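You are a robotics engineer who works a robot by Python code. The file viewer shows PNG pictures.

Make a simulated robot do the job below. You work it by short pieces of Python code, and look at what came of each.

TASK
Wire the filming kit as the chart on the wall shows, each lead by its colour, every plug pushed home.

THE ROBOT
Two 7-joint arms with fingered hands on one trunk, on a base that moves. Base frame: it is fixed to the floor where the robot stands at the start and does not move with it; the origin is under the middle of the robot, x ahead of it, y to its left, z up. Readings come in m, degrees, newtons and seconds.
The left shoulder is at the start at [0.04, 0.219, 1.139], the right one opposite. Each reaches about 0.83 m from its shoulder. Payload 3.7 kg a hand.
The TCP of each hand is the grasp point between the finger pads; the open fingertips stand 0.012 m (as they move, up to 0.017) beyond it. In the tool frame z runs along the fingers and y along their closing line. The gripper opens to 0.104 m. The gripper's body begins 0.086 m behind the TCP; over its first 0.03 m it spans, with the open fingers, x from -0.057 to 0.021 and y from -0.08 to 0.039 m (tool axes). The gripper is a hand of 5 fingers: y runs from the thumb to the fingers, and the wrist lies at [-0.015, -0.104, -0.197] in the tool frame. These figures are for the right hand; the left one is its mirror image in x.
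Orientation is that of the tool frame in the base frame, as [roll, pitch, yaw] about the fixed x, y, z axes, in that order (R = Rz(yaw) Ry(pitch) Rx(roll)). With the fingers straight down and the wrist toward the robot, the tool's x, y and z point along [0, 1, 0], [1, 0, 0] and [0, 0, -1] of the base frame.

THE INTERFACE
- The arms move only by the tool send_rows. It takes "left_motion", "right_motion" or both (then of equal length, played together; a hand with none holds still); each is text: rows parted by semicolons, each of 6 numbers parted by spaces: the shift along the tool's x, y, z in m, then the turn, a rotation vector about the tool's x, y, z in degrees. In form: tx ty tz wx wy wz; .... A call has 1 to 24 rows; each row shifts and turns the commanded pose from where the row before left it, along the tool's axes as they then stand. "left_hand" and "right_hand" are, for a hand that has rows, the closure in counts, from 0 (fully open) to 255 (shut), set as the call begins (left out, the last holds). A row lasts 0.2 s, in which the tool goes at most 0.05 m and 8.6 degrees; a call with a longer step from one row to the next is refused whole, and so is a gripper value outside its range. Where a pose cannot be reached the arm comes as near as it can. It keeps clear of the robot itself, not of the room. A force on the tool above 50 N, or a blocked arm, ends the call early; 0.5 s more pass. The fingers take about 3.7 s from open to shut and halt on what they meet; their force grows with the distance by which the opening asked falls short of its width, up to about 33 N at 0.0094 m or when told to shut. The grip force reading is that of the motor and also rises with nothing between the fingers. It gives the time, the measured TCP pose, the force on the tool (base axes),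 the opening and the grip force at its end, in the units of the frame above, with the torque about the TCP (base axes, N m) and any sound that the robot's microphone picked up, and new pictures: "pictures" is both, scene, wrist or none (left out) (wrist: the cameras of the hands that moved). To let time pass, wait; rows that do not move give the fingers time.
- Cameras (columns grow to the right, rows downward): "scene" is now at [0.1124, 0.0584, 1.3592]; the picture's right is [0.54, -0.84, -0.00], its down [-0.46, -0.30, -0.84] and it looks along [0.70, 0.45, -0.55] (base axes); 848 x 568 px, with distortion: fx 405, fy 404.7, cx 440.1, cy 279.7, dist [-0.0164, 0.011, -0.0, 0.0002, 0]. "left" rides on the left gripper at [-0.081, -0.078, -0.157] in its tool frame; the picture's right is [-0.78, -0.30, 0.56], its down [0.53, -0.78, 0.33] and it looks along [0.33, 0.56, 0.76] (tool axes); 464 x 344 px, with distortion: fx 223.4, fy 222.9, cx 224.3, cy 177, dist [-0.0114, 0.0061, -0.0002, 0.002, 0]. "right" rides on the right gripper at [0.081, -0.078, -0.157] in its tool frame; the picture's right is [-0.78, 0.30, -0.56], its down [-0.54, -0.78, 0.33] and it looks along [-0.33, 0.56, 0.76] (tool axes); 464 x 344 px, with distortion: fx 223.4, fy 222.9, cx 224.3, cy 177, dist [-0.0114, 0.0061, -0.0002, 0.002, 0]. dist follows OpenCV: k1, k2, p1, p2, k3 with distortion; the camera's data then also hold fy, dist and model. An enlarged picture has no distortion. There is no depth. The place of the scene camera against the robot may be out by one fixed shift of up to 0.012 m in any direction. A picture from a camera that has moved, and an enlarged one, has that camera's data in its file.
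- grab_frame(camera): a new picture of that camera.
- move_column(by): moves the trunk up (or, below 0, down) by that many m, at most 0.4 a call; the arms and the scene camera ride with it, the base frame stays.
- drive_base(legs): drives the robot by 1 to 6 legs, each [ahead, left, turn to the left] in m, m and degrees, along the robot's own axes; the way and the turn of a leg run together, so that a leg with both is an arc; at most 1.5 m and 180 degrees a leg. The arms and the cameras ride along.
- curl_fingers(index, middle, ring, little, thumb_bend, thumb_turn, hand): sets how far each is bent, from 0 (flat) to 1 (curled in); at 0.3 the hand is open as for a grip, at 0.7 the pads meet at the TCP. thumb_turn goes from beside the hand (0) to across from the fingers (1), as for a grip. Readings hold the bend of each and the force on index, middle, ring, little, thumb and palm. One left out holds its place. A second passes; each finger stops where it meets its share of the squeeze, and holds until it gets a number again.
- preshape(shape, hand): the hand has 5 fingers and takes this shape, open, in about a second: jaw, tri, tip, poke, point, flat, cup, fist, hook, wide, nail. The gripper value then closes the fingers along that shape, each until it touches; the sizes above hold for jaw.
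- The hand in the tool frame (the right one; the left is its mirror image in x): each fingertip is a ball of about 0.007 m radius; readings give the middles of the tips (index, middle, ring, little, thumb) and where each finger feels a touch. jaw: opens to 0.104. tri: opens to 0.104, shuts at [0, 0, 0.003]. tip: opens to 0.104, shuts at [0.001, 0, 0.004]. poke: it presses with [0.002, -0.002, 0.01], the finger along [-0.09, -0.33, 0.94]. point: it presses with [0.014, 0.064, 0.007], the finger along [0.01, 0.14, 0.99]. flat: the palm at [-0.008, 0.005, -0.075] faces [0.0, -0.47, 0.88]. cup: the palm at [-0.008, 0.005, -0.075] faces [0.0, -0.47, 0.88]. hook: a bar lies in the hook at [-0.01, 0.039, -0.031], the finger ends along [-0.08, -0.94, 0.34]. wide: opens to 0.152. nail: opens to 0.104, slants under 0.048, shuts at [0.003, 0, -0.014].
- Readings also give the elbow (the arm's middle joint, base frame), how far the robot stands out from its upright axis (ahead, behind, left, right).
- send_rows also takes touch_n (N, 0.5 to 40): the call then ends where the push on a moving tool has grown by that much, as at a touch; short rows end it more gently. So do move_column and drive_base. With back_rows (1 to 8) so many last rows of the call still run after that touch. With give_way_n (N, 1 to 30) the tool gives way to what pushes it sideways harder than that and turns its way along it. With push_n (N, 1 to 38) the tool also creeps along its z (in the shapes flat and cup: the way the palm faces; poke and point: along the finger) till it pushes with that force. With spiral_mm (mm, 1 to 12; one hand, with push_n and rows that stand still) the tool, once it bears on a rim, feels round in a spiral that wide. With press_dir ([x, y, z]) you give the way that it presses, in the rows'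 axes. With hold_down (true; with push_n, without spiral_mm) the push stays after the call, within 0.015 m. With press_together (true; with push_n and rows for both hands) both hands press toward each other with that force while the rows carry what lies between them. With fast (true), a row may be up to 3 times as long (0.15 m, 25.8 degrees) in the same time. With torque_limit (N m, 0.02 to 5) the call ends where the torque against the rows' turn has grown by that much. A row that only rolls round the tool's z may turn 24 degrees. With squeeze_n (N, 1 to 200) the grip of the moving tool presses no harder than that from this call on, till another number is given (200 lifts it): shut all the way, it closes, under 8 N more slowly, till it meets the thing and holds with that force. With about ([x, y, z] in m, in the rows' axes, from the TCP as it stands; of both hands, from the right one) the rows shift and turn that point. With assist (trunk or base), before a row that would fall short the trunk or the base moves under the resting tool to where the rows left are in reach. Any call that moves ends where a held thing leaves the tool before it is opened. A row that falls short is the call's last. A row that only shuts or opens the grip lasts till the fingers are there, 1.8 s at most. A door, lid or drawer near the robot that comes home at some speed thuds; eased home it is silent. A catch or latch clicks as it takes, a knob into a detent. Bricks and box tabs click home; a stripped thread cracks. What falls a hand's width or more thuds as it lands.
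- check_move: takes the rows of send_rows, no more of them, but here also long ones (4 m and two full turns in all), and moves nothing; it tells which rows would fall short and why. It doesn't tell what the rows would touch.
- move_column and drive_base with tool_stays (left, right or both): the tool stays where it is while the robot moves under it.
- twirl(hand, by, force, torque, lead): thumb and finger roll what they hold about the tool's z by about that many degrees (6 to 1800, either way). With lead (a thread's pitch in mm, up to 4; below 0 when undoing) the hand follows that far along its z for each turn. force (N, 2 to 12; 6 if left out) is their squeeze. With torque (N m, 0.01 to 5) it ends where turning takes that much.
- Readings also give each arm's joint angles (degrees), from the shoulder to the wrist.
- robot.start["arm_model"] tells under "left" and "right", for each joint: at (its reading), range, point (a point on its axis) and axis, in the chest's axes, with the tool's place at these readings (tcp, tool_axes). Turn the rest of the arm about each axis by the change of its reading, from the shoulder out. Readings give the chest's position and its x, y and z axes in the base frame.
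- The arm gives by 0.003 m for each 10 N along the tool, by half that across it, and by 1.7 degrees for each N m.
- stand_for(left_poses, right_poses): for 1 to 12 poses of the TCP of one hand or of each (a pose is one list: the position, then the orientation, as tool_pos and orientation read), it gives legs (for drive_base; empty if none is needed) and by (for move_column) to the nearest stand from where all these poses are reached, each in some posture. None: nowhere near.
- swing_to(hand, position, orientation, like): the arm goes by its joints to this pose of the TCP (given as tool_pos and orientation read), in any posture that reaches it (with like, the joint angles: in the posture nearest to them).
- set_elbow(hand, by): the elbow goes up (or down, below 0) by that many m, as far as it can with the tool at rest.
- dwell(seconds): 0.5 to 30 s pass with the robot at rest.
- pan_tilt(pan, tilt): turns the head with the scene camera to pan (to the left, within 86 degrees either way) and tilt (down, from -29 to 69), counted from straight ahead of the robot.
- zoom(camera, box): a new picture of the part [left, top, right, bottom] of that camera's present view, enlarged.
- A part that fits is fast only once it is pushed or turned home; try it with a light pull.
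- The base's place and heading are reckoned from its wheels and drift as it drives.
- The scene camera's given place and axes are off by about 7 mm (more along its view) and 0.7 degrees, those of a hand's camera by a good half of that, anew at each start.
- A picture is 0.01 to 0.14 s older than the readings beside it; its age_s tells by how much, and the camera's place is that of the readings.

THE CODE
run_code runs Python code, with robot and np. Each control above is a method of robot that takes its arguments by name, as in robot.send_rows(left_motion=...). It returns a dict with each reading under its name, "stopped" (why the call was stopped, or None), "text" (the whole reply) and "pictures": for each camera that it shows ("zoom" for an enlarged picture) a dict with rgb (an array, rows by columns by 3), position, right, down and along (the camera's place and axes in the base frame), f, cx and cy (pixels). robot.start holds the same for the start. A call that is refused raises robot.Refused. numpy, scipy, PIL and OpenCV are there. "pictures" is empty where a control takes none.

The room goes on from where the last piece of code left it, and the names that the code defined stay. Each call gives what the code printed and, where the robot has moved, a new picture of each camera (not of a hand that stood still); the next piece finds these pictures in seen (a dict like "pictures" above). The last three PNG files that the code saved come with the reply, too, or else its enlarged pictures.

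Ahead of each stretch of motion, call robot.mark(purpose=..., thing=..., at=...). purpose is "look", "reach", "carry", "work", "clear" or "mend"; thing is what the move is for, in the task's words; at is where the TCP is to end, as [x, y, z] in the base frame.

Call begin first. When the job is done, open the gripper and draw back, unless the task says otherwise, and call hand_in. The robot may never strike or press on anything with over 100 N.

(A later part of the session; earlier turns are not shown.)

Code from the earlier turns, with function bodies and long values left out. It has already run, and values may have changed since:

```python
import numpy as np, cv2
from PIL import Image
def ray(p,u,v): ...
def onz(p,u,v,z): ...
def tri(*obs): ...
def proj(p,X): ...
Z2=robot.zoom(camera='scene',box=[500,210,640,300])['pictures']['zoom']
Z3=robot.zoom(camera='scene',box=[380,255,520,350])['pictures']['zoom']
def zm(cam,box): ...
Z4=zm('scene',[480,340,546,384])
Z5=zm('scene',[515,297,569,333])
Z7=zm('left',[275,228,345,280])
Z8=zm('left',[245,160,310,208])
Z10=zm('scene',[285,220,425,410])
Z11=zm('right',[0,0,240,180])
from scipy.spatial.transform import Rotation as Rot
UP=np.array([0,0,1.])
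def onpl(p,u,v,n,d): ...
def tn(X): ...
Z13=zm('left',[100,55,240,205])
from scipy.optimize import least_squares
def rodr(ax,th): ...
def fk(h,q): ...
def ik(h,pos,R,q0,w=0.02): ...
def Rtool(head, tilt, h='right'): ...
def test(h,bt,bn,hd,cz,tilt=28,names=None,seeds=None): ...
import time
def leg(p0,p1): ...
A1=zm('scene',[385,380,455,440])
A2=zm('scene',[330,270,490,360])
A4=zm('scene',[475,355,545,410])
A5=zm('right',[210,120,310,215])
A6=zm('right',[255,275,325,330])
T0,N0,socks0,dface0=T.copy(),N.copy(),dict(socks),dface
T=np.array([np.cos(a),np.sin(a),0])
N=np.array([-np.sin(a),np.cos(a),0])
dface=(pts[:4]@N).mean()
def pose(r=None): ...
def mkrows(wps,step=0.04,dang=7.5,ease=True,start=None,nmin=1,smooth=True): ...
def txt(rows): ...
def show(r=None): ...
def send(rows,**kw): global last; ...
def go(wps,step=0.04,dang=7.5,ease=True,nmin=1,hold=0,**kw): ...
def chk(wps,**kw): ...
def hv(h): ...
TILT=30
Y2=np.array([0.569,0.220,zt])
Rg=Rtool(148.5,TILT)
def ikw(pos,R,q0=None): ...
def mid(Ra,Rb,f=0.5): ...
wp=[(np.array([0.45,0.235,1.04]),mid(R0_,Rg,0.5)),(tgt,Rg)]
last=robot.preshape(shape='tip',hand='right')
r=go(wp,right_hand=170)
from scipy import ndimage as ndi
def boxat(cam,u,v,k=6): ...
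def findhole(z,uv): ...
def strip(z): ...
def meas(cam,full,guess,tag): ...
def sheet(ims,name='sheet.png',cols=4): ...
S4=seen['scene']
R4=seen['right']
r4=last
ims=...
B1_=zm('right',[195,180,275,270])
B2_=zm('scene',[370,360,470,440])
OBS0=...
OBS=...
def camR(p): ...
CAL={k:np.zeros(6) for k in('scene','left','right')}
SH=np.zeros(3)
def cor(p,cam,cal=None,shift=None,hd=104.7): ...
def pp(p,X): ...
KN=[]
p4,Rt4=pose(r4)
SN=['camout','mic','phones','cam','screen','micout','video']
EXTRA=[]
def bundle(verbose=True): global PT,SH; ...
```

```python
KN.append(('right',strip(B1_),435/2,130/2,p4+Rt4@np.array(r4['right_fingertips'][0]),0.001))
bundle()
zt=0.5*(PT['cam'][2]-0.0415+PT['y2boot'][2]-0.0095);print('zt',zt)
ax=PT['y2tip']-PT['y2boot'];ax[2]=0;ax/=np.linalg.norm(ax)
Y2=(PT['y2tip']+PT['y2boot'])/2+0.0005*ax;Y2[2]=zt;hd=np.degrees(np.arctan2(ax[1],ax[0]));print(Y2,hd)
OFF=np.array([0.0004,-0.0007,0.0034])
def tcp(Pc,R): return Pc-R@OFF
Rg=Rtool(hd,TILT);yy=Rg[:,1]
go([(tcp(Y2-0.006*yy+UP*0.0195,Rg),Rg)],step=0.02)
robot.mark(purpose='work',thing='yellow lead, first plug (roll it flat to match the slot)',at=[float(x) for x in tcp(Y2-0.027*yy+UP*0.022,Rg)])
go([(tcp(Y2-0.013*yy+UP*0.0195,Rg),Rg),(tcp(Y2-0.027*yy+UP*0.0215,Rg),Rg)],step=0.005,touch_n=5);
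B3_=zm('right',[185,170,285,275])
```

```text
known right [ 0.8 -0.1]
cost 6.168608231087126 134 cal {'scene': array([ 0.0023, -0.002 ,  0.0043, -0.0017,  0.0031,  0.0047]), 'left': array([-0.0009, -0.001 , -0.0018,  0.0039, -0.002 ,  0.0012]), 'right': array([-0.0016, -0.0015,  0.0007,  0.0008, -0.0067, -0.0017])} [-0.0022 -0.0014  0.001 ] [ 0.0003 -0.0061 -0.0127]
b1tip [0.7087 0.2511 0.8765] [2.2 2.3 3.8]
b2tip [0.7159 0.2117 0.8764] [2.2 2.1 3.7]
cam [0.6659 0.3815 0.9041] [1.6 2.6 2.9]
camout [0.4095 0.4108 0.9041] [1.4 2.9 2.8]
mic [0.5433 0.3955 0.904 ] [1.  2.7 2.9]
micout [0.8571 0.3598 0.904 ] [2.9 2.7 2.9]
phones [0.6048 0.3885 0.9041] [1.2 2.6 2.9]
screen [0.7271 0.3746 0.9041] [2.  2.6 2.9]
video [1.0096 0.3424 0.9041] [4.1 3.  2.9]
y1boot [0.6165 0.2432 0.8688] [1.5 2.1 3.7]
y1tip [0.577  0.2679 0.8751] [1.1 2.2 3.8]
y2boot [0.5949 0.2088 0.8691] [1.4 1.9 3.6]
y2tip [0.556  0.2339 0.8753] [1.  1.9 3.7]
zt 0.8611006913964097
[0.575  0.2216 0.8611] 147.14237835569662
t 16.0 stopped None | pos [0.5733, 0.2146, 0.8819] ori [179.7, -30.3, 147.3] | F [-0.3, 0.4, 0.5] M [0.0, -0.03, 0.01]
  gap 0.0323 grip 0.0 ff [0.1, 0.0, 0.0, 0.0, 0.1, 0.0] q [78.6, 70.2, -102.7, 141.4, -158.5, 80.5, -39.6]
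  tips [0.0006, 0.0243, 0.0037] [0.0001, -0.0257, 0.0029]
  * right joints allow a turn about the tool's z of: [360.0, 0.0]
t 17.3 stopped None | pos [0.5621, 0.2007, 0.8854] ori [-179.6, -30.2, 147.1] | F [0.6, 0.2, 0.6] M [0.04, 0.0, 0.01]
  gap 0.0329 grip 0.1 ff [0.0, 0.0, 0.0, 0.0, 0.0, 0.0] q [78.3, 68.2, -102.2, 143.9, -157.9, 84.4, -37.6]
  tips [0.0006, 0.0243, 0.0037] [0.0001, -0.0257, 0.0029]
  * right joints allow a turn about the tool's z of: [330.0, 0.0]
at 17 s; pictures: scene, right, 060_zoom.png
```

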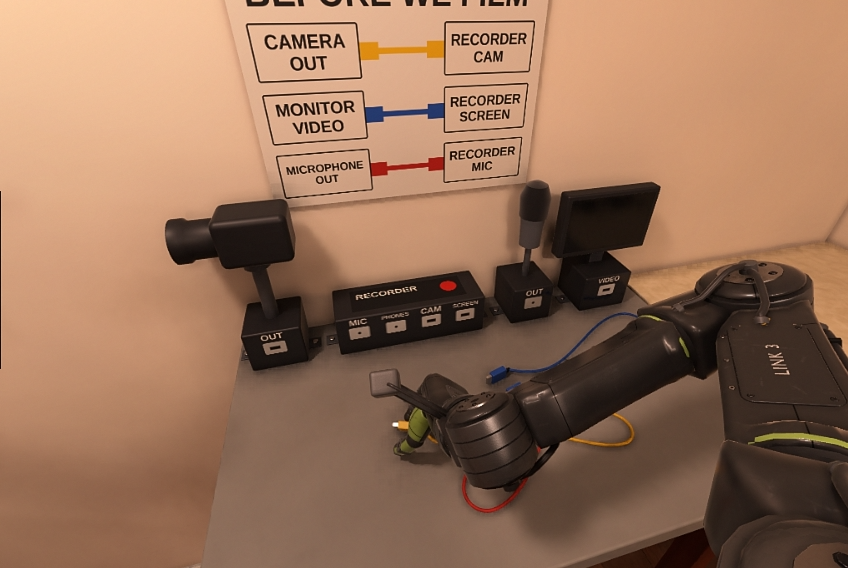

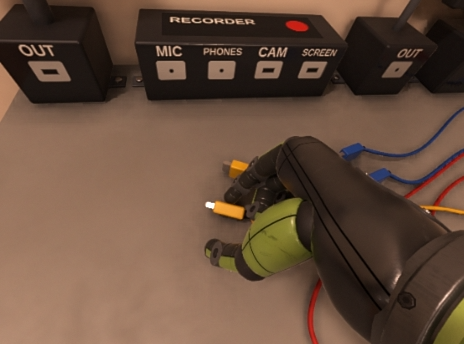

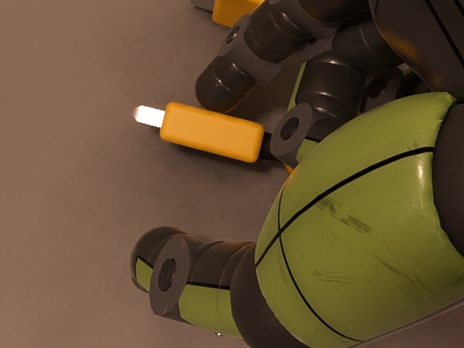

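```python
def meas_auto(tag,names=SN,cam='right'):
    full=robot.grab_frame(camera=cam)['pictures'][cam];q=cor(full,cam);g={}
    Wd,Ht=(848,568) if cam=='scene' else (464,344)
    for n in names:
        u,v=proj(q,PT[n])[0]
        if 15<u<Wd-15 and 12<v<Ht-12 and (PT[n]-q['position'])@q['along']>0: g[n]=(u,v)
    return meas(cam,full,g,tag)
ims=meas_auto('r5')
Rr=rodr(ax,np.radians(3))@Rg
if (Rr@np.array([0,-0.104,-0.197])-Rg@np.array([0,-0.104,-0.197]))@yy<0: Rr=rodr(ax,np.radians(-3))@Rg
w=[(tcp(Y2-0.031*yy+UP*0.021,Rr),Rr)]
print(ikw(*w[0]))
go(w,step=0.005,touch_n=5);
B3_=zm('right',[185,170,285,275]);Image.fromarray(B3_['rgb']).save('a.png')
```

```text
right camout [232. 175.] [   10.1   240.5   180.9  2603.  21470. ]
right mic [233. 174.] [    7.4   237.8   178.8   427.  18089. ]
right phones [231. 175.] [    6.2   234.9   180.1   412.  16325. ]
right cam [231. 174.] [    5.2   233.3   178.2  1698.  13683. ]
right screen [231. 173.] [    5.4   232.8   177.8  1545.  12448. ]
right micout [231. 174.] [    4.6   231.2   178.5   263.  11184. ]
(array([  66.,   69.,  -88.,  144., -155.,   85.,  -42.]), np.float64(0.001), np.float64(0.3))
t 18.6 stopped None | pos [0.5605, 0.1953, 0.8864] ori [-176.9, -29.5, 145.8] | F [-0.3, 0.3, 0.0] M [0.0, -0.02, -0.03]
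  gap 0.0329 grip 0.0 ff [0.2, 0.0, 0.0, 0.1, 0.0, 0.0] q [78.9, 68.6, -101.3, 144.1, -154.4, 83.6, -37.9]
  tips [0.0006, 0.0243, 0.0037] [0.0001, -0.0257, 0.0029]
  * right joints allow a turn about the tool's z of: [330.0, 0.0]
at 19 s; pictures: scene, right, a.png
```

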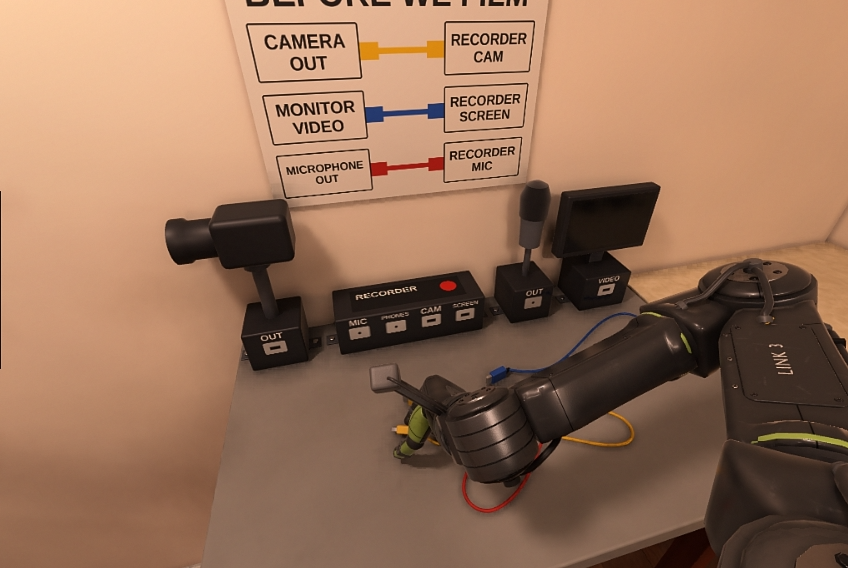

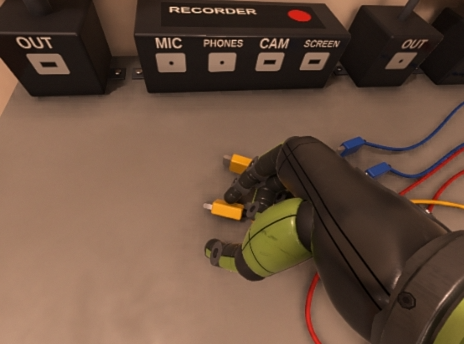

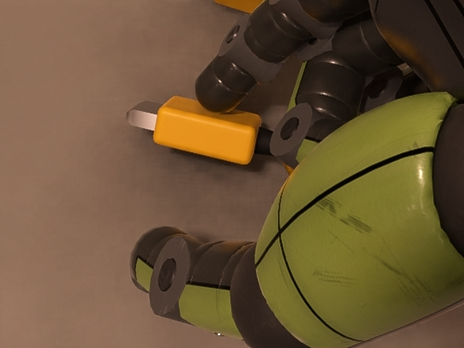

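```python
bundle()
C1=zm('right',boxat('right',226,212));C2=zm('scene',[385,405,455,452])
def big(z,name,k=2): Image.fromarray(cv2.resize(z['rgb'] if isinstance(z,dict) else z,None,fx=k,fy=k,interpolation=cv2.INTER_CUBIC)).save(name)
big(C1,'a.png');big(C2,'b.png',1)
```

```text
known right [0.8 0.1]
cost 11.35772286260017 146 cal {'scene': array([ 0.001 , -0.0021,  0.0027, -0.0015,  0.0028,  0.0038]), 'left': array([-0.0014, -0.0012, -0.0023,  0.0043, -0.0033,  0.0007]), 'right': array([-0.0015, -0.0015,  0.0009,  0.0015, -0.0078, -0.0035])} [-0.0039 -0.0024  0.0017] [ 0.0001 -0.0061 -0.014 ]
b1tip [0.7106 0.253  0.8738] [1.9 2.1 3.3]
b2tip [0.7179 0.2133 0.8738] [1.9 1.9 3.2]
cam [0.6677 0.3848 0.9012] [1.2 1.9 2.3]
camout [0.4082 0.4138 0.9012] [1.1 2.  2.3]
mic [0.5437 0.3986 0.9012] [1.  1.8 2.3]
micout [0.8612 0.3631 0.9012] [1.9 2.1 2.3]
phones [0.6058 0.3917 0.9012] [1.1 1.8 2.3]
screen [0.7296 0.3778 0.9012] [1.4 1.9 2.3]
video [1.0149 0.346  0.9012] [2.9 2.5 2.3]
y1boot [0.6175 0.2449 0.866 ] [1.4 1.8 3.1]
y1tip [0.5775 0.2695 0.8723] [1.  1.9 3.3]
y2boot [0.5957 0.2101 0.8664] [1.3 1.7 3.1]
y2tip [0.5563 0.2351 0.8727] [0.9 1.7 3.2]
at 19 s; pictures: a.png, b.png
```

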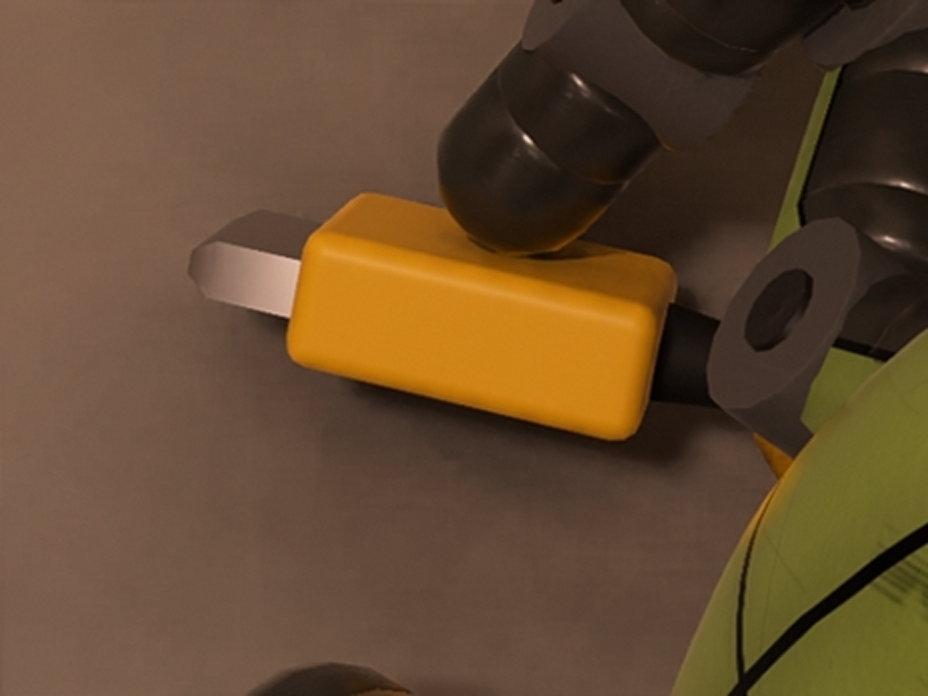

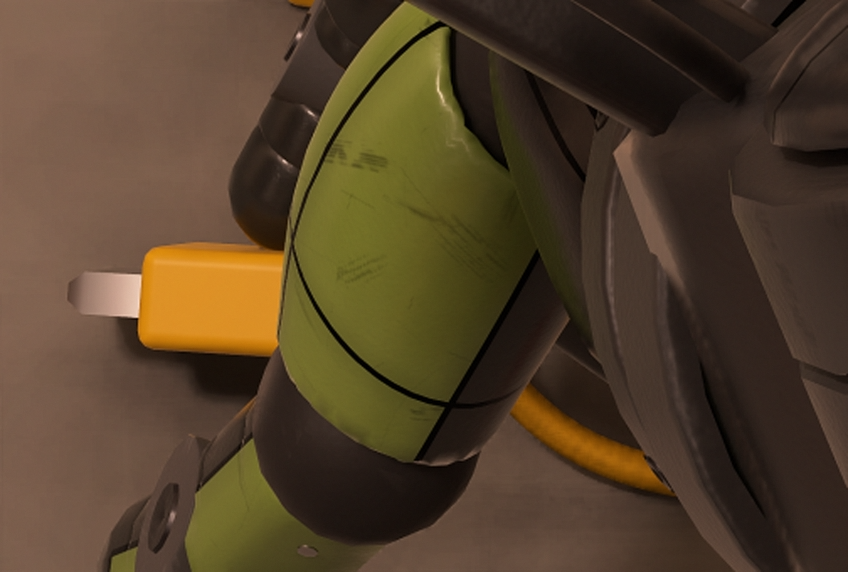

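```python
from scipy.spatial import ConvexHull
def cmask(rgb,col):
    r,g,b=[rgb[...,i].astype(float) for i in range(3)]
    if col=='y': m=(b<0.42*r)&(g>0.45*r)&(g<0.8*r)&(r>120)
    if col=='b': m=(b>1.15*r)&(b>45)
    if col=='r': m=(g<0.42*r)&(b<0.42*r)&(r>95)
    return m
def contour(z,col,near,open_=0):
    m=cmask(z['rgb'],col).astype(np.uint8);m=cv2.morphologyEx(m,cv2.MORPH_CLOSE,np.ones((3,3),np.uint8))
    m=cv2.morphologyEx(m,cv2.MORPH_OPEN,np.ones((max(3,open_),)*2,np.uint8))
    cs,_=cv2.findContours(m,cv2.RETR_EXTERNAL,cv2.CHAIN_APPROX_NONE)
    cs=[c for c in cs if cv2.contourArea(c)>400]
    c=max(cs,key=lambda c:cv2.pointPolygonTest(c,(float(near[0]),float(near[1])),True))
    return c[::3,0].astype(float)
_d=np.array([[i,j,k] for i in range(3) for j in range(3) for k in range(3) if i+j+k>0],float);_d/=np.linalg.norm(_d,axis=1)[:,None]
def rbox(L,Wd,Th,r=0.0018):
    return np.vstack([sg*(np.array([L/2-r,Wd/2-r,Th/2-r])+r*_d) for sg in np.array([[i,j,k] for i in(-1,1) for j in(-1,1) for k in(-1,1)])])
def ppm(q,X):
    d=X-q['position'];z=d@q['along'];return np.stack([q['f']*(d@q['right'])/z+q['cx'],q['f']*(d@q['down'])/z+q['cy']],1)
def sdist(q,X,c):
    E=ConvexHull(ppm(q,X)).equations;return (c@E[:,:2].T+E[:,2]).max(1)+0.5
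def Rplug(hd,pitch,roll): return Rot.from_euler('ZYX',[hd,-pitch,roll],degrees=True).as_matrix()  # x toward tip, y width, z thickness
def draw(z,q,C,Rp,kind='flat',k=2):
    im=cv2.resize(z['rgb'],None,fx=k,fy=k,interpolation=cv2.INTER_CUBIC)
    for X,colr in zip(parts(kind),[(0,255,0),(0,255,255)]):
        P=ppm(q,X@Rp.T+C);h=ConvexHull(P).vertices
        cv2.polylines(im,[np.round(((P[h]+0.5)*k-0.5)*16).astype(np.int32)],True,colr,1,cv2.LINE_AA,4)
    return im
zt=0.8585
# fit size on the standing plugs, scene and hand camera
def fsize(x):
    out=[]
    for i,vs in enumerate(V):
        X=rbox(*x[:3])@Rplug(x[5+3*i],0,90).T+[x[3+3*i],x[4+3*i],zt+x[1]/2]
        for q,c in vs: out.append(sdist(q,X,c))
    return np.concatenate(out)
V=[[(cor(A1,'scene'),contour(A1,'y',(400,190))),(cor(B1_,'right'),contour(B1_,'y',(240,112)))],[(cor(A1,'scene'),contour(A1,'y',(340,400)))],
   [(cor(A4,'scene'),contour(A4,'b',(310,200)))],[(cor(A4,'scene'),contour(A4,'b',(480,380)))]]
r_=least_squares(fsize,[0.028,0.02,0.0105,0.597,0.2575,148,0.576,0.223,148,0.733,0.257,191,0.74,0.218,191],x_scale=[1e-3]*3+[1e-3,1e-3,2]*4,loss='cauchy',f_scale=2)
print(r_.x,np.median(abs(r_.fun)));DIM=r_.x[:3].copy();PL0=r_.x[3:].reshape(4,3)
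def parts(kind):
    if kind=='flat': return [rbox(*DIM),rbox(0.0095,0.014,0.0046,0.0005)+[DIM[0]/2+0.00475,0,0]]
def fitplug(views,col,x0,kind='flat',prior=None):
    V=[(cor(z,cam),contour(z,col,ppm(cor(z,cam),np.array([x0[:3]]))[0])) for cam,z in views];B=parts(kind)[0]
    def f(x):
        X=B@Rplug(*x[3:]).T+x[:3];d=np.concatenate([sdist(q,X,c) for q,c in V])
        d=np.where(d>0,np.sqrt(2*fs*(np.sqrt(fs**2+d**2)-fs)),-fs*np.sqrt(d**2/(fs**2+d**2)))
        return np.r_[d,prior(x) if prior else []]
    x=np.array(x0,float)
    for fs in (10,4,1.5):
        r=least_squares(f,x,x_scale=[1e-3]*3+[2]*3,diff_step=None);x=r.x
    print('fit',x,'cost',round(r.cost,1),'n',len(r.fun))
    for i,(cam,z) in enumerate(views): Image.fromarray(draw(z,cor(z,cam),x[:3],Rplug(*x[3:]),kind,2 if cam=='right' else 1)).save(f'fit{i}.png')
    return x
ontable=lambda x:[((parts('flat')[0]@Rplug(*x[3:]).T)[:,2].min()+x[2]-zt)/0.0003]
x=fitplug([('right',C1),('scene',C2)],'y',[0.570,0.213,0.869,150,0,135],prior=ontable)
```

```text
[  0.0275   0.0198   0.0109   0.5966   0.2563 147.7935   0.5752   0.222
 147.4144   0.7324   0.2559 190.4423   0.7398   0.2164 190.4017] 0.42498526526480873
fit [  0.5664   0.2114   0.8696 151.0398  -4.6054 231.6446] cost 130.0 n 330
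at 19 s; pictures: fit0.png, fit1.png
```

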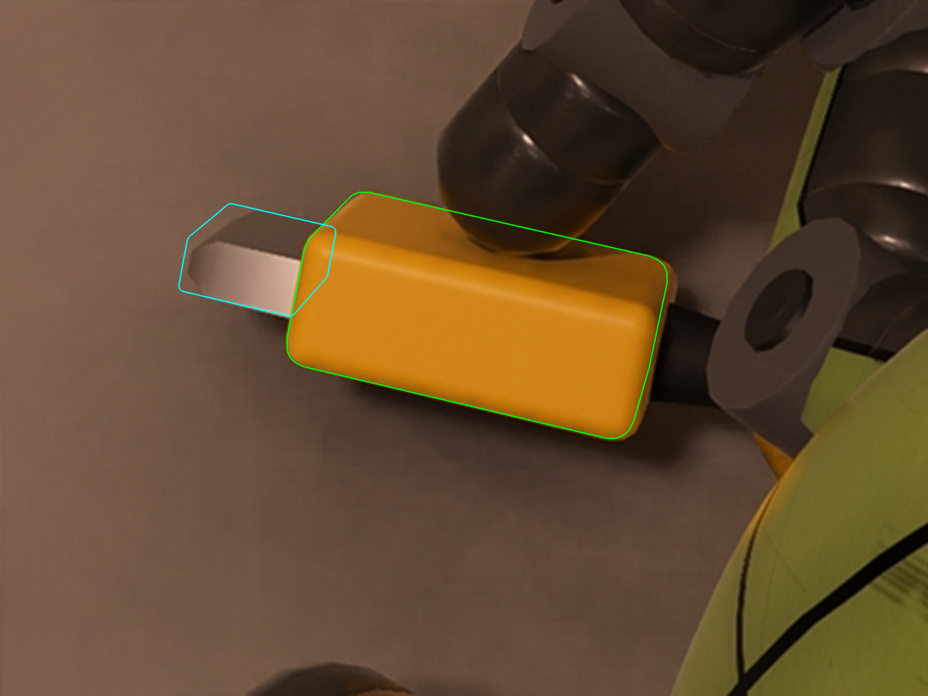

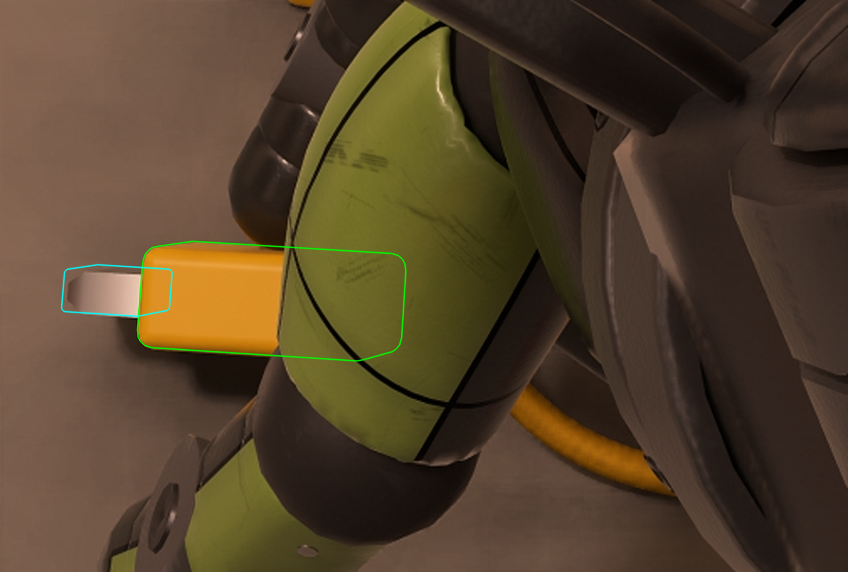

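```python
DIM=np.array([0.028,0.020,0.011])
def parts(kind):
    if kind=='flat': return [rbox(*DIM),rbox(0.009,0.014,0.0046,0.0005)+[DIM[0]/2+0.0045,0,0]]
sg=np.sign(Rot.from_matrix(Rr@Rg.T).as_rotvec()@ax)
Rr2=rodr(ax,sg*np.radians(8))@Rg
IDX=np.array(last['right_fingertips'][0])
p,R=pose();I0=p+R@IDX;print(I0,I0[2]-zt)
I1=I0-0.009*yy;I1[2]=zt+0.0215
I2=I0-0.014*yy;I2[2]=zt+0.0175
go([(I1-mid(Rr,Rr2,0.65)@IDX,mid(Rr,Rr2,0.65)),(I2-Rr2@IDX,Rr2)],step=0.004,touch_n=3)
p,R=pose();print(p+R@IDX)
C1=zm('right',boxat('right',226,212));C2=zm('scene',[385,405,455,452])
big(C1,'a.png');big(C2,'b.png',1)
```

```text
[0.5716 0.2169 0.8823] 0.023836102834419393
t 20.0 stopped None | pos [0.5521, 0.1842, 0.8822] ori [-170.8, -29.7, 142.4] | F [0.0, 0.0, 0.2] M [-0.01, 0.0, 0.01]
  gap 0.0329 grip 0.0 ff [0.1, 0.1, 0.0, 0.1, 0.1, 0.1] q [78.5, 69.0, -100.1, 144.1, -149.7, 80.8, -36.6]
  tips [0.0006, 0.0243, 0.0037] [0.0001, -0.0257, 0.0029]
  * right joints allow a turn about the tool's z of: [270.0, 0.0]
[0.563  0.2053 0.8759]
at 20 s; pictures: scene, right, a.png, b.png
```

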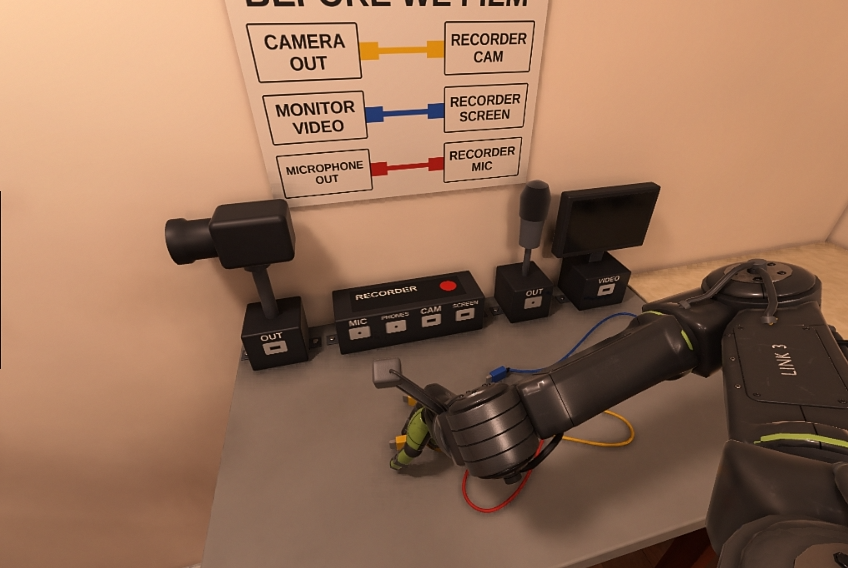

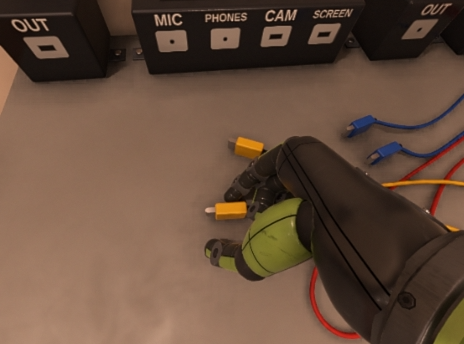

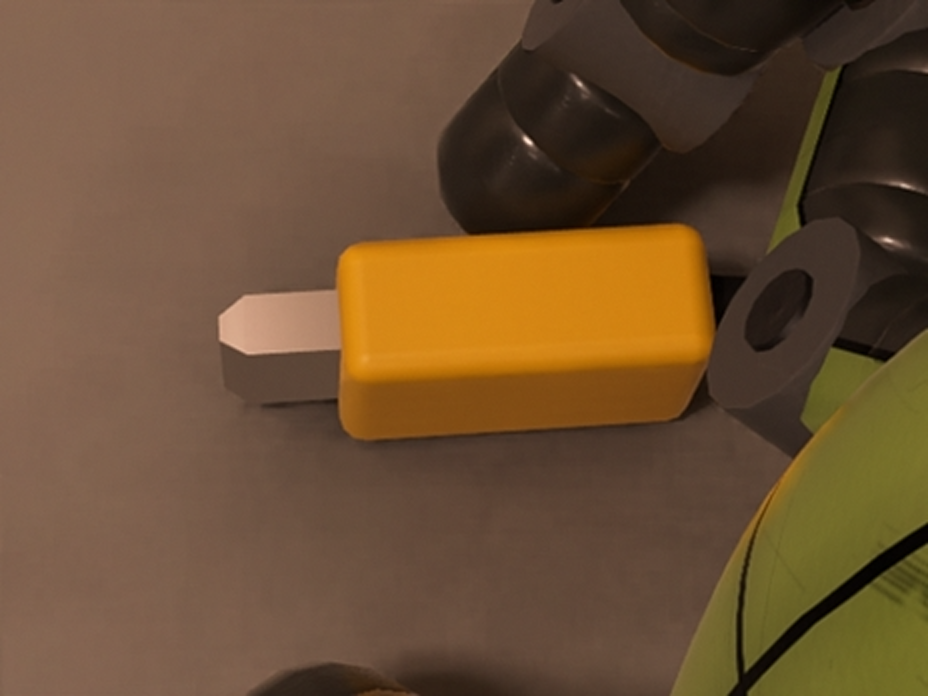

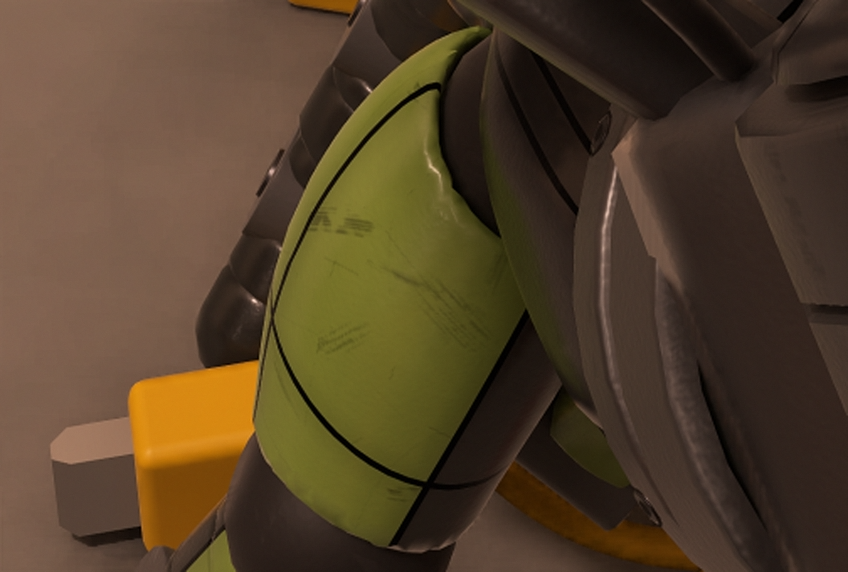

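```python
ims=meas_auto('r6');bundle(False);print(PT['cam'],PT['y2boot'],CAL['right'])
stand=lambda x:[(x[2]-zt-0.010)/0.0003,x[4]/0.1,(x[5]-90)/0.1]
xY2=fitplug([('right',C1),('scene',C2)],'y',[0.558,0.194,0.8685,165,0,90],prior=stand)
def Gmat(a,al):
    # plug axes (x tip, y width, z thickness) in the tool frame
    p=np.array([np.cos(np.radians(a)),0,np.sin(np.radians(a))]);zp=np.array([0,-1.,0])
    return rodr(np.array([1.,0,0]),np.radians(al))@np.stack([p,np.cross(zp,p),zp],1)
def Rpick(hd,G): return Rplug(hd,0,-90)@G.T
def upd():
    global T,N,HN,dface
    Sx=np.array([PT[n] for n in SN]);a=np.arctan(np.polyfit(Sx[:,0],Sx[:,1],1)[0])
    T=np.array([np.cos(a),np.sin(a),0]);N=np.array([-np.sin(a),np.cos(a),0]);HN=90+np.degrees(a);dface=(Sx@N).mean()
upd();print(HN)
def Rins(G): return Rplug(HN,0,0)@G.T
print(np.allclose(Rpick(150,Gmat(30,0)),Rtool(150,30)))
def ikb(pos,R,d,q0):
    C=np.array(last['chest axes']).T;C=rodr(UP,np.radians(d[3]))@C;c0=np.array(last['chest position'])+d[0]*T+d[1]*N+d[2]*UP
    res=[ik('right',C.T@(pos-c0),C.T@R,np.array(q,float)) for q in q0]
    q,e,mg=min(res,key=lambda r:r[1]*100-r[2]*0.01)
    return f'{np.round(q)} err {e:.3f} mg {mg:.0f} elbow {np.round(C@fk("right",q)[2][3]+c0,2)}'
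sd=[last['right_joint angles'],[60,60,-80,100,-140,40,-120],[40,40,-40,100,-100,60,-100]]
for a_ in (35,):
  G=Gmat(a_,16);print('wrist at insertion',tn(Rins(G)@[-0.015,-0.104,-0.197]),'cam',tn(Rins(G)@[0.081,-0.078,-0.157]))
  for d in [(0,0,0,0),(0,0,0.06,0),(0,-0.07,0,0),(0.1,-0.06,0,-15)]:
    print(a_,d)
    for nm,pos,R in [('Y2',xY2[:3],Rpick(xY2[3],G)),('Y1',np.r_[PL0[0,:2],0.87],Rpick(PL0[0,2],G)),('B1',np.r_[PL0[2,:2],0.87],Rpick(PL0[2,2],G)),('B2',np.r_[PL0[3,:2],0.87],Rpick(PL0[3,2],G))]+[(n,PT[n]-0.02*N,Rins(G)) for n in('camout','cam','screen','video')]:
        print('  ',nm,ikb(pos,R,d,sd))
```

```text
right camout [232. 173.] [    1.7   230.4   173.1  2824.  22999. ]
right mic [232. 173.] [    2.1   232.5   174.9   471.  21246. ]
right phones [232. 175.] [    3.    233.5   177.    451.  19845. ]
right cam [231. 174.] [    3.8   233.5   177.   2074.  16929. ]
right screen [232. 175.] [    4.4   234.2   178.7  2004.  16090. ]
right micout [232. 175.] [    5.5   234.7   180.5   349.  14971. ]
[0.6673 0.3837 0.9032] [0.5955 0.2092 0.8683] [-0.0018 -0.0018 -0.0013  0.0012 -0.0067 -0.0042]
fit [  0.5592   0.1936   0.8697 169.3682   0.0945  89.8232] cost 216.6 n 359
83.64440925987968
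True
wrist at insertion [ 0.123  -0.1045  0.1543] cam [ 0.1525 -0.0079  0.1183]
35 (0, 0, 0, 0)
   Y2 [  -9.  -23.   24.  143. -164.   72. -172.] err 0.070 mg 0 elbow [ 0.54 -0.21  0.84]
   Y1 [ 109.   48. -147.  135. -164.   88.   -6.] err 0.131 mg 0 elbow [0.81 0.11 1.19]
   B1 [  11.  103.  -53.  110. -111.  -14. -123.] err 0.000 mg 34 elbow [ 0.95 -0.07  1.19]
   B2 [  24.  107.  -70.  116. -108.  -18. -128.] err 0.000 mg 28 elbow [ 0.95 -0.1   1.21]
   camout [  75.   41.  -83.   91. -113.   52.   20.] err 0.000 mg 51 elbow [0.77 0.13 1.08]
   cam [ 51.  77. -59.  98. -87.  49. -20.] err 0.000 mg 46 elbow [ 0.92 -0.01  1.09]
   screen [ 41.  83. -51.  94. -76.  48. -34.] err 0.000 mg 50 elbow [ 0.94 -0.03  1.11]
   video [ 60.  77. -67.  24. -49.  83. -94.] err 0.001 mg 22 elbow [ 0.92 -0.    1.1 ]
35 (0, 0, 0.06, 0)
   Y2 [ -18.  -19.   19.  135. -164.   57. -169.] err 0.004 mg 0 elbow [ 0.57 -0.25  0.9 ]
   Y1 [  99.   40. -147.  127. -164.   89.    1.] err 0.246 mg 0 elbow [0.77 0.14 1.22]
   B1 [  11.   94.  -57.  104. -111.  -16. -129.] err 0.000 mg 40 elbow [ 0.95 -0.06  1.2 ]
   B2 [  14.   99.  -67.  109. -102.  -23. -138.] err 0.000 mg 34 elbow [ 0.95 -0.07  1.23]
   camout [  68.   40.  -83.   87. -118.   47.   19.] err 0.000 mg 46 elbow [0.76 0.12 1.1 ]
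   cam [ 45.  74. -60.  94. -89.  41. -23.] err 0.000 mg 50 elbow [ 0.92 -0.    1.13]
   screen [ 36.  80. -53.  90. -76.  41. -38.] err 0.000 mg 54 elbow [ 0.93 -0.03  1.14]
   video [  53.   68.  -54.    9.  -56.   83. -103.] err 0.031 mg 7 elbow [0.89 0.03 1.13]
35 (0, -0.07, 0, 0)
   Y2 [  -3.    5.   14.  131. -164.   69. -145.] err 0.087 mg 0 elbow [ 0.67 -0.21  0.82]
   Y1 [ 111.   49. -147.  122. -164.   74.  -11.] err 0.076 mg 0 elbow [0.81 0.04 1.2 ]
   B1 [ -36.  108.   -9.   96. -115.  -20. -108.] err 0.000 mg 30 elbow [ 0.91 -0.08  1.2 ]
   B2 [ -13.  105.  -31.  103. -115.  -19. -113.] err 0.000 mg 41 elbow [ 0.93 -0.11  1.2 ]
   camout [  77.   35.  -83.   71. -102.   50.    2.] err 0.000 mg 58 elbow [0.73 0.07 1.08]
   cam [ 63.  67. -67.  79. -82.  53. -30.] err 0.000 mg 62 elbow [ 0.88 -0.03  1.08]
   screen [ 60.  72. -63.  74. -75.  55. -42.] err 0.000 mg 60 elbow [ 0.9  -0.05  1.09]
   video [  76.   66. -100.    8.  -31.   79.  -97.] err 0.292 mg 6 elbow [ 0.87 -0.01  1.1 ]
35 (0.1, -0.06, 0, -15)
   Y2 [ 113.    7. -147.  116. -164.   61.    2.] err 0.086 mg 0 elbow [0.78 0.02 1.24]
   Y1 [  92.   21. -120.  104. -158.   78.  -22.] err 0.000 mg 6 elbow [0.85 0.02 1.14]
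   B1 [  69.   59.  -88.   95. -113.   15. -127.] err 0.000 mg 45 elbow [ 1.02 -0.11  1.07]
   B2 [  57.   65.  -76.  104. -121.   18. -123.] err 0.000 mg 40 elbow [ 1.03 -0.15  1.06]
   camout [ 81. -16. -84.  16. -87.  49. -23.] err 0.003 mg 7 elbow [0.65 0.02 1.09]
   cam [ 75.  33. -79.  66. -90.  53. -22.] err 0.000 mg 56 elbow [ 0.91 -0.01  1.07]
   screen [ 74.  40. -76.  66. -85.  55. -29.] err 0.000 mg 60 elbow [ 0.94 -0.03  1.07]
   video [ 80.  40. -76.   8. -62.  79. -87.] err 0.041 mg 6 elbow [ 0.95 -0.03  1.1 ]
at 20 s; pictures: fit0.png, fit1.png
```

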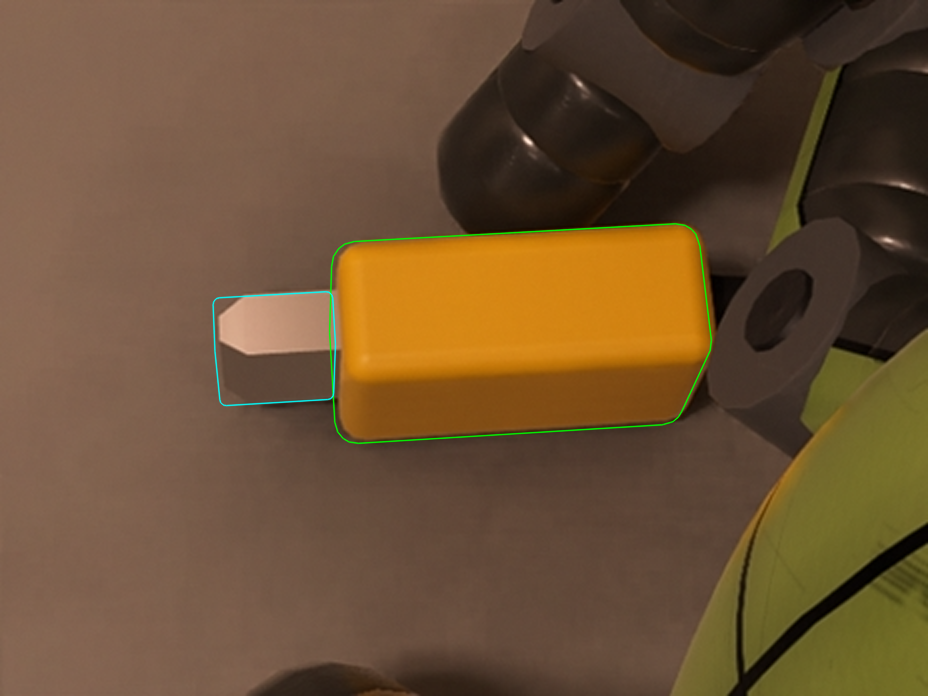

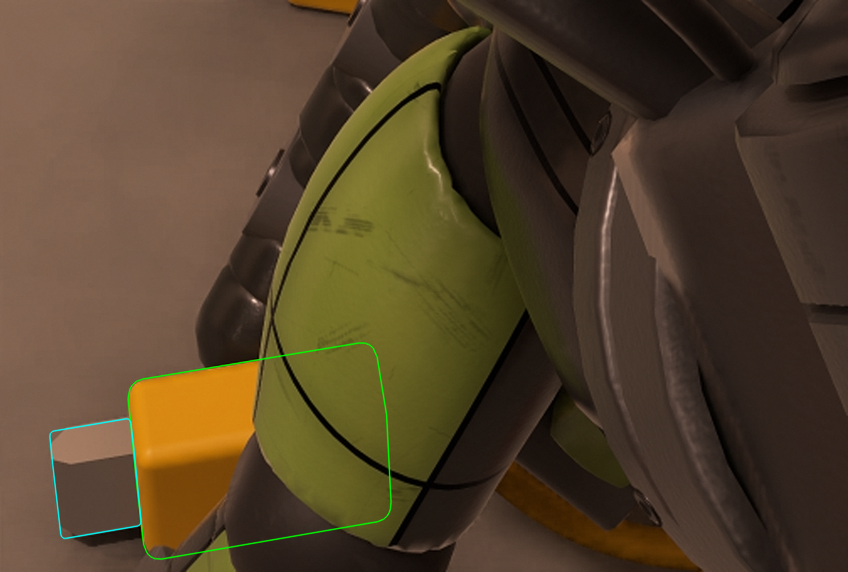

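```python
zt=0.8598
def iks(pos,R,d,q0):
    C=rodr(UP,np.radians(d[3]))@np.array(last['chest axes']).T;c0=np.array(last['chest position'])+d[0]*T+d[1]*N+d[2]*UP
    q,e,mg=ik('right',C.T@(pos-c0),C.T@R,np.array(q0,float));return mg-e*100
G=Gmat(42,15)
Rred=Rtool(15,20)
poses=[('Y2',xY2[:3],Rpick(xY2[3],G),[80,40,-90,120,-145,55,-60]),('Y1',np.r_[PL0[0,:2],0.87],Rpick(PL0[0,2],G),[80,40,-90,120,-145,70,-50]),('B1',np.r_[PL0[2,:2],0.87],Rpick(PL0[2,2],G),[69,59,-88,95,-113,15,-127]),('B2',np.r_[PL0[3,:2],0.87],Rpick(PL0[3,2],G),[69,59,-88,95,-113,15,-127])]+[(n,PT[n]-0.02*N,Rins(G),[75,33,-79,66,-90,53,-22]) for n in('camout','cam','video')]+[('R1',np.array([1.0,0.225,0.867]),Rred,[90,19,-119,40,-90,108,4])]
out=[];t0=time.time()
for dt in (0.08,0.14,0.2):
  for dn in (-0.06,-0.02):
    for dz in (-0.1,-0.05,0):
      for dth in (-20,-10,0):
        m=[iks(p,R,(dt,dn,dz,dth),q) for n,p,R,q in poses];out.append((min(m[:-1]),(dt,dn,dz,dth),np.round(m)))
out.sort(key=lambda o:-o[0])
for o in out[:10]: print(round(o[0]),o[1],o[2])
print(time.time()-t0)
d=out[0][1]
for n,p,R,q in poses: print(n,ikb(p,R,d,[q]))
print(tn(np.array(last['chest position'])),dface,tn(PT['camout']))
```

```text
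8 (0.2, -0.02, -0.1, 0) [ 8. 23. 22. 14. 25. 47. 55. -0.]
6 (0.2, -0.06, -0.1, 0) [ 6. 17. 31. 22. 19. 56. 47. -0.]
3 (0.2, -0.02, -0.1, -10) [ 5. 20. 30. 21.  3. 57. 50.  1.]
3 (0.14, -0.06, -0.1, -10) [ 3. 14. 40. 31. 13. 57. 42. -0.]
3 (0.08, -0.06, -0.1, -20) [ 3. 10. 23. 27.  6. 52.  3. -6.]
3 (0.14, -0.02, -0.1, -10) [ 3. 16. 31. 22. 21. 54. 44.  1.]
1 (0.08, -0.06, -0.1, -10) [ 1.  8. 28. 31. 28. 56. 35.  1.]
1 (0.08, -0.02, -0.1, -20) [ 1. 10. 32. 33. 17. 57. 38.  1.]
1 (0.14, -0.06, -0.1, 0) [ 1. 12. 32. 24. 34. 55. 45. -0.]
1 (0.2, -0.02, -0.05, -10) [ 1. 15. 30. 24.  3. 57. 55.  5.]
15.513765096664429
Y2 [ 103.   30. -116.  130. -156.   85.  -19.] err 0.000 mg 8 elbow [0.91 0.11 1.09]
Y1 [ 111.   21. -124.  118. -141.   90.   -5.] err 0.000 mg 23 elbow [0.87 0.11 1.13]
B1 [  44.   75.  -49.  122. -133.   35.  -96.] err 0.000 mg 22 elbow [ 1.11 -0.05  0.98]
B2 [  19.   77.  -25.  130. -135.   37.  -94.] err 0.001 mg 14 elbow [ 1.13 -0.08  0.97]
camout [  92.    2.  -91.   51. -103.   56.   26.] err 0.000 mg 25 elbow [0.75 0.11 1.05]
cam [  87.   50.  -82.   97. -105.   60.   23.] err 0.000 mg 47 elbow [1.01 0.07 1.03]
video [ 14.  91. -12.  86. -68.  60. -37.] err 0.000 mg 55 elbow [ 1.14 -0.1   1.04]
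R1 [ 117.   51. -133.   76.  -75.  115.   22.] err 0.000 mg 0 elbow [1.02 0.05 1.12]
[ 0.4659 -0.196   1.1368] 0.45520317501707674 [0.3596 0.4552 0.9032]
at 20 s; pictures: none, as the robot has not moved
```

```python
for a_,al in [(35,14),(42,14),(50,14)]:
    G=Gmat(a_,al)
    for d in [(0.12,-0.05,-0.14,-5),(0.16,-0.04,-0.13,0),(0.18,-0.04,-0.10,0),(0.22,-0.03,-0.08,5)]:
        print(a_,al,d,ikb(xY2[:3],Rpick(xY2[3],G),d,[[80,40,-90,120,-145,55,-60]]),round(iks(PT['camout']-0.02*N,Rins(G),d,[75,33,-79,66,-90,53,-22])))
```

```text
35 14 (0.12, -0.05, -0.14, -5) [  99.   44. -100.  131. -147.   79.  -47.] err 0.000 mg 13 elbow [0.93 0.03 1.03] 32
35 14 (0.16, -0.04, -0.13, 0) [ 103.   40. -107.  131. -147.   83.  -37.] err 0.000 mg 13 elbow [0.92 0.08 1.06] 34
35 14 (0.18, -0.04, -0.1, 0) [ 101.   35. -111.  128. -151.   83.  -33.] err 0.000 mg 13 elbow [0.91 0.09 1.08] 30
35 14 (0.22, -0.03, -0.08, 5) [ 103.   30. -117.  126. -150.   86.  -23.] err 0.000 mg 14 elbow [0.89 0.12 1.11] 31
42 14 (0.12, -0.05, -0.14, -5) [  90.   48.  -94.  132. -154.   77.  -45.] err 0.000 mg 10 elbow [0.95 0.03 1.  ] 31
42 14 (0.16, -0.04, -0.13, 0) [  97.   44. -103.  133. -155.   82.  -35.] err 0.000 mg 9 elbow [0.94 0.07 1.03] 33
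42 14 (0.18, -0.04, -0.1, 0) [  95.   39. -108.  130. -159.   82.  -29.] err 0.000 mg 5 elbow [0.93 0.08 1.06] 29
42 14 (0.22, -0.03, -0.08, 5) [  99.   33. -117.  128. -159.   86.  -19.] err 0.000 mg 5 elbow [0.91 0.12 1.09] 30
50 14 (0.12, -0.05, -0.14, -5) [  77.   51.  -83.  134. -162.   74.  -44.] err 0.001 mg 2 elbow [0.96 0.01 0.95] 29
50 14 (0.16, -0.04, -0.13, 0) [  90.   47. -100.  135. -164.   79.  -30.] err 0.001 mg 0 elbow [0.95 0.07 1.  ] 30
50 14 (0.18, -0.04, -0.1, 0) [ 122.   22. -143.  131. -164.   71.   12.] err 0.010 mg 0 elbow [0.86 0.07 1.18] 26
50 14 (0.22, -0.03, -0.08, 5) [ 111.   26. -134.  130. -164.   81.    4.] err 0.001 mg 0 elbow [0.88 0.11 1.15] 27
at 20 s; pictures: none, as the robot has not moved
```

```python
Cg=np.r_[xY2[:2],zt+0.0105]
robot.mark(purpose='reach',thing='yellow lead, first plug',at=[float(v) for v in Cg])
go([(tcp(Cg+UP*0.012,Rr2),Rr2)],step=0.008)
hdg=np.radians(last['robot x, y, heading'][2]);dv=0.15*T-0.045*N
last=robot.drive_base(legs=[[float(dv@hv(np.degrees(hdg))),float(dv@hv(np.degrees(hdg)+90)),0]],tool_stays='right');show()
last=robot.move_column(by=-0.13,tool_stays='right');show()
print(last['robot x, y, heading'],last['chest position'],last['right_elbow'])
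last=robot.pan_tilt(pan=-22,tilt=36)
```

```text
t 20.9 stopped None | pos [0.5624, 0.1933, 0.884] ori [-170.7, -29.7, 142.1] | F [-0.8, -1.6, 0.3] M [0.01, -0.01, 0.0]
  gap 0.0329 grip 0.1 ff [0.1, 0.1, 0.0, 0.0, 0.0, 0.0] q [79.2, 71.4, -99.5, 143.1, -148.4, 78.4, -39.1]
  tips [0.0006, 0.0243, 0.0037] [0.0001, -0.0257, 0.0029]
  * right joints allow a turn about the tool's z of: [360.0, -20.0]
t 24.7 stopped None | pos [0.5621, 0.1932, 0.8841] ori [-170.7, -29.7, 142.0] | F [0.7, 0.0, 0.0] M [0.03, 0.01, -0.03]
  gap 0.0329 grip 0.1 ff [0.0, 0.0, 0.0, 0.0, 0.0, 0.0] q [81.2, 39.1, -95.7, 120.6, -141.6, 86.3, -34.0]
  tips [0.0006, 0.0243, 0.0037] [0.0001, -0.0257, 0.0029]
t 27.2 stopped None | pos [0.5615, 0.1925, 0.8834] ori [-170.7, -29.7, 142.1] | F [0.5, 0.2, 0.0] M [0.02, 0.03, 0.02]
  gap 0.0329 grip 0.0 ff [0.0, 0.0, 0.0, 0.1, 0.0, 0.0] q [94.8, 39.4, -85.0, 121.7, -122.6, 94.9, -40.8]
  tips [0.0006, 0.0243, 0.0037] [0.0001, -0.0257, 0.0029]
[0.5853, -0.309, 104.7] [0.5857, -0.3087, 1.0101] [0.9016, 0.0795, 1.0362]
at 28 s; pictures: scene, right, left
```

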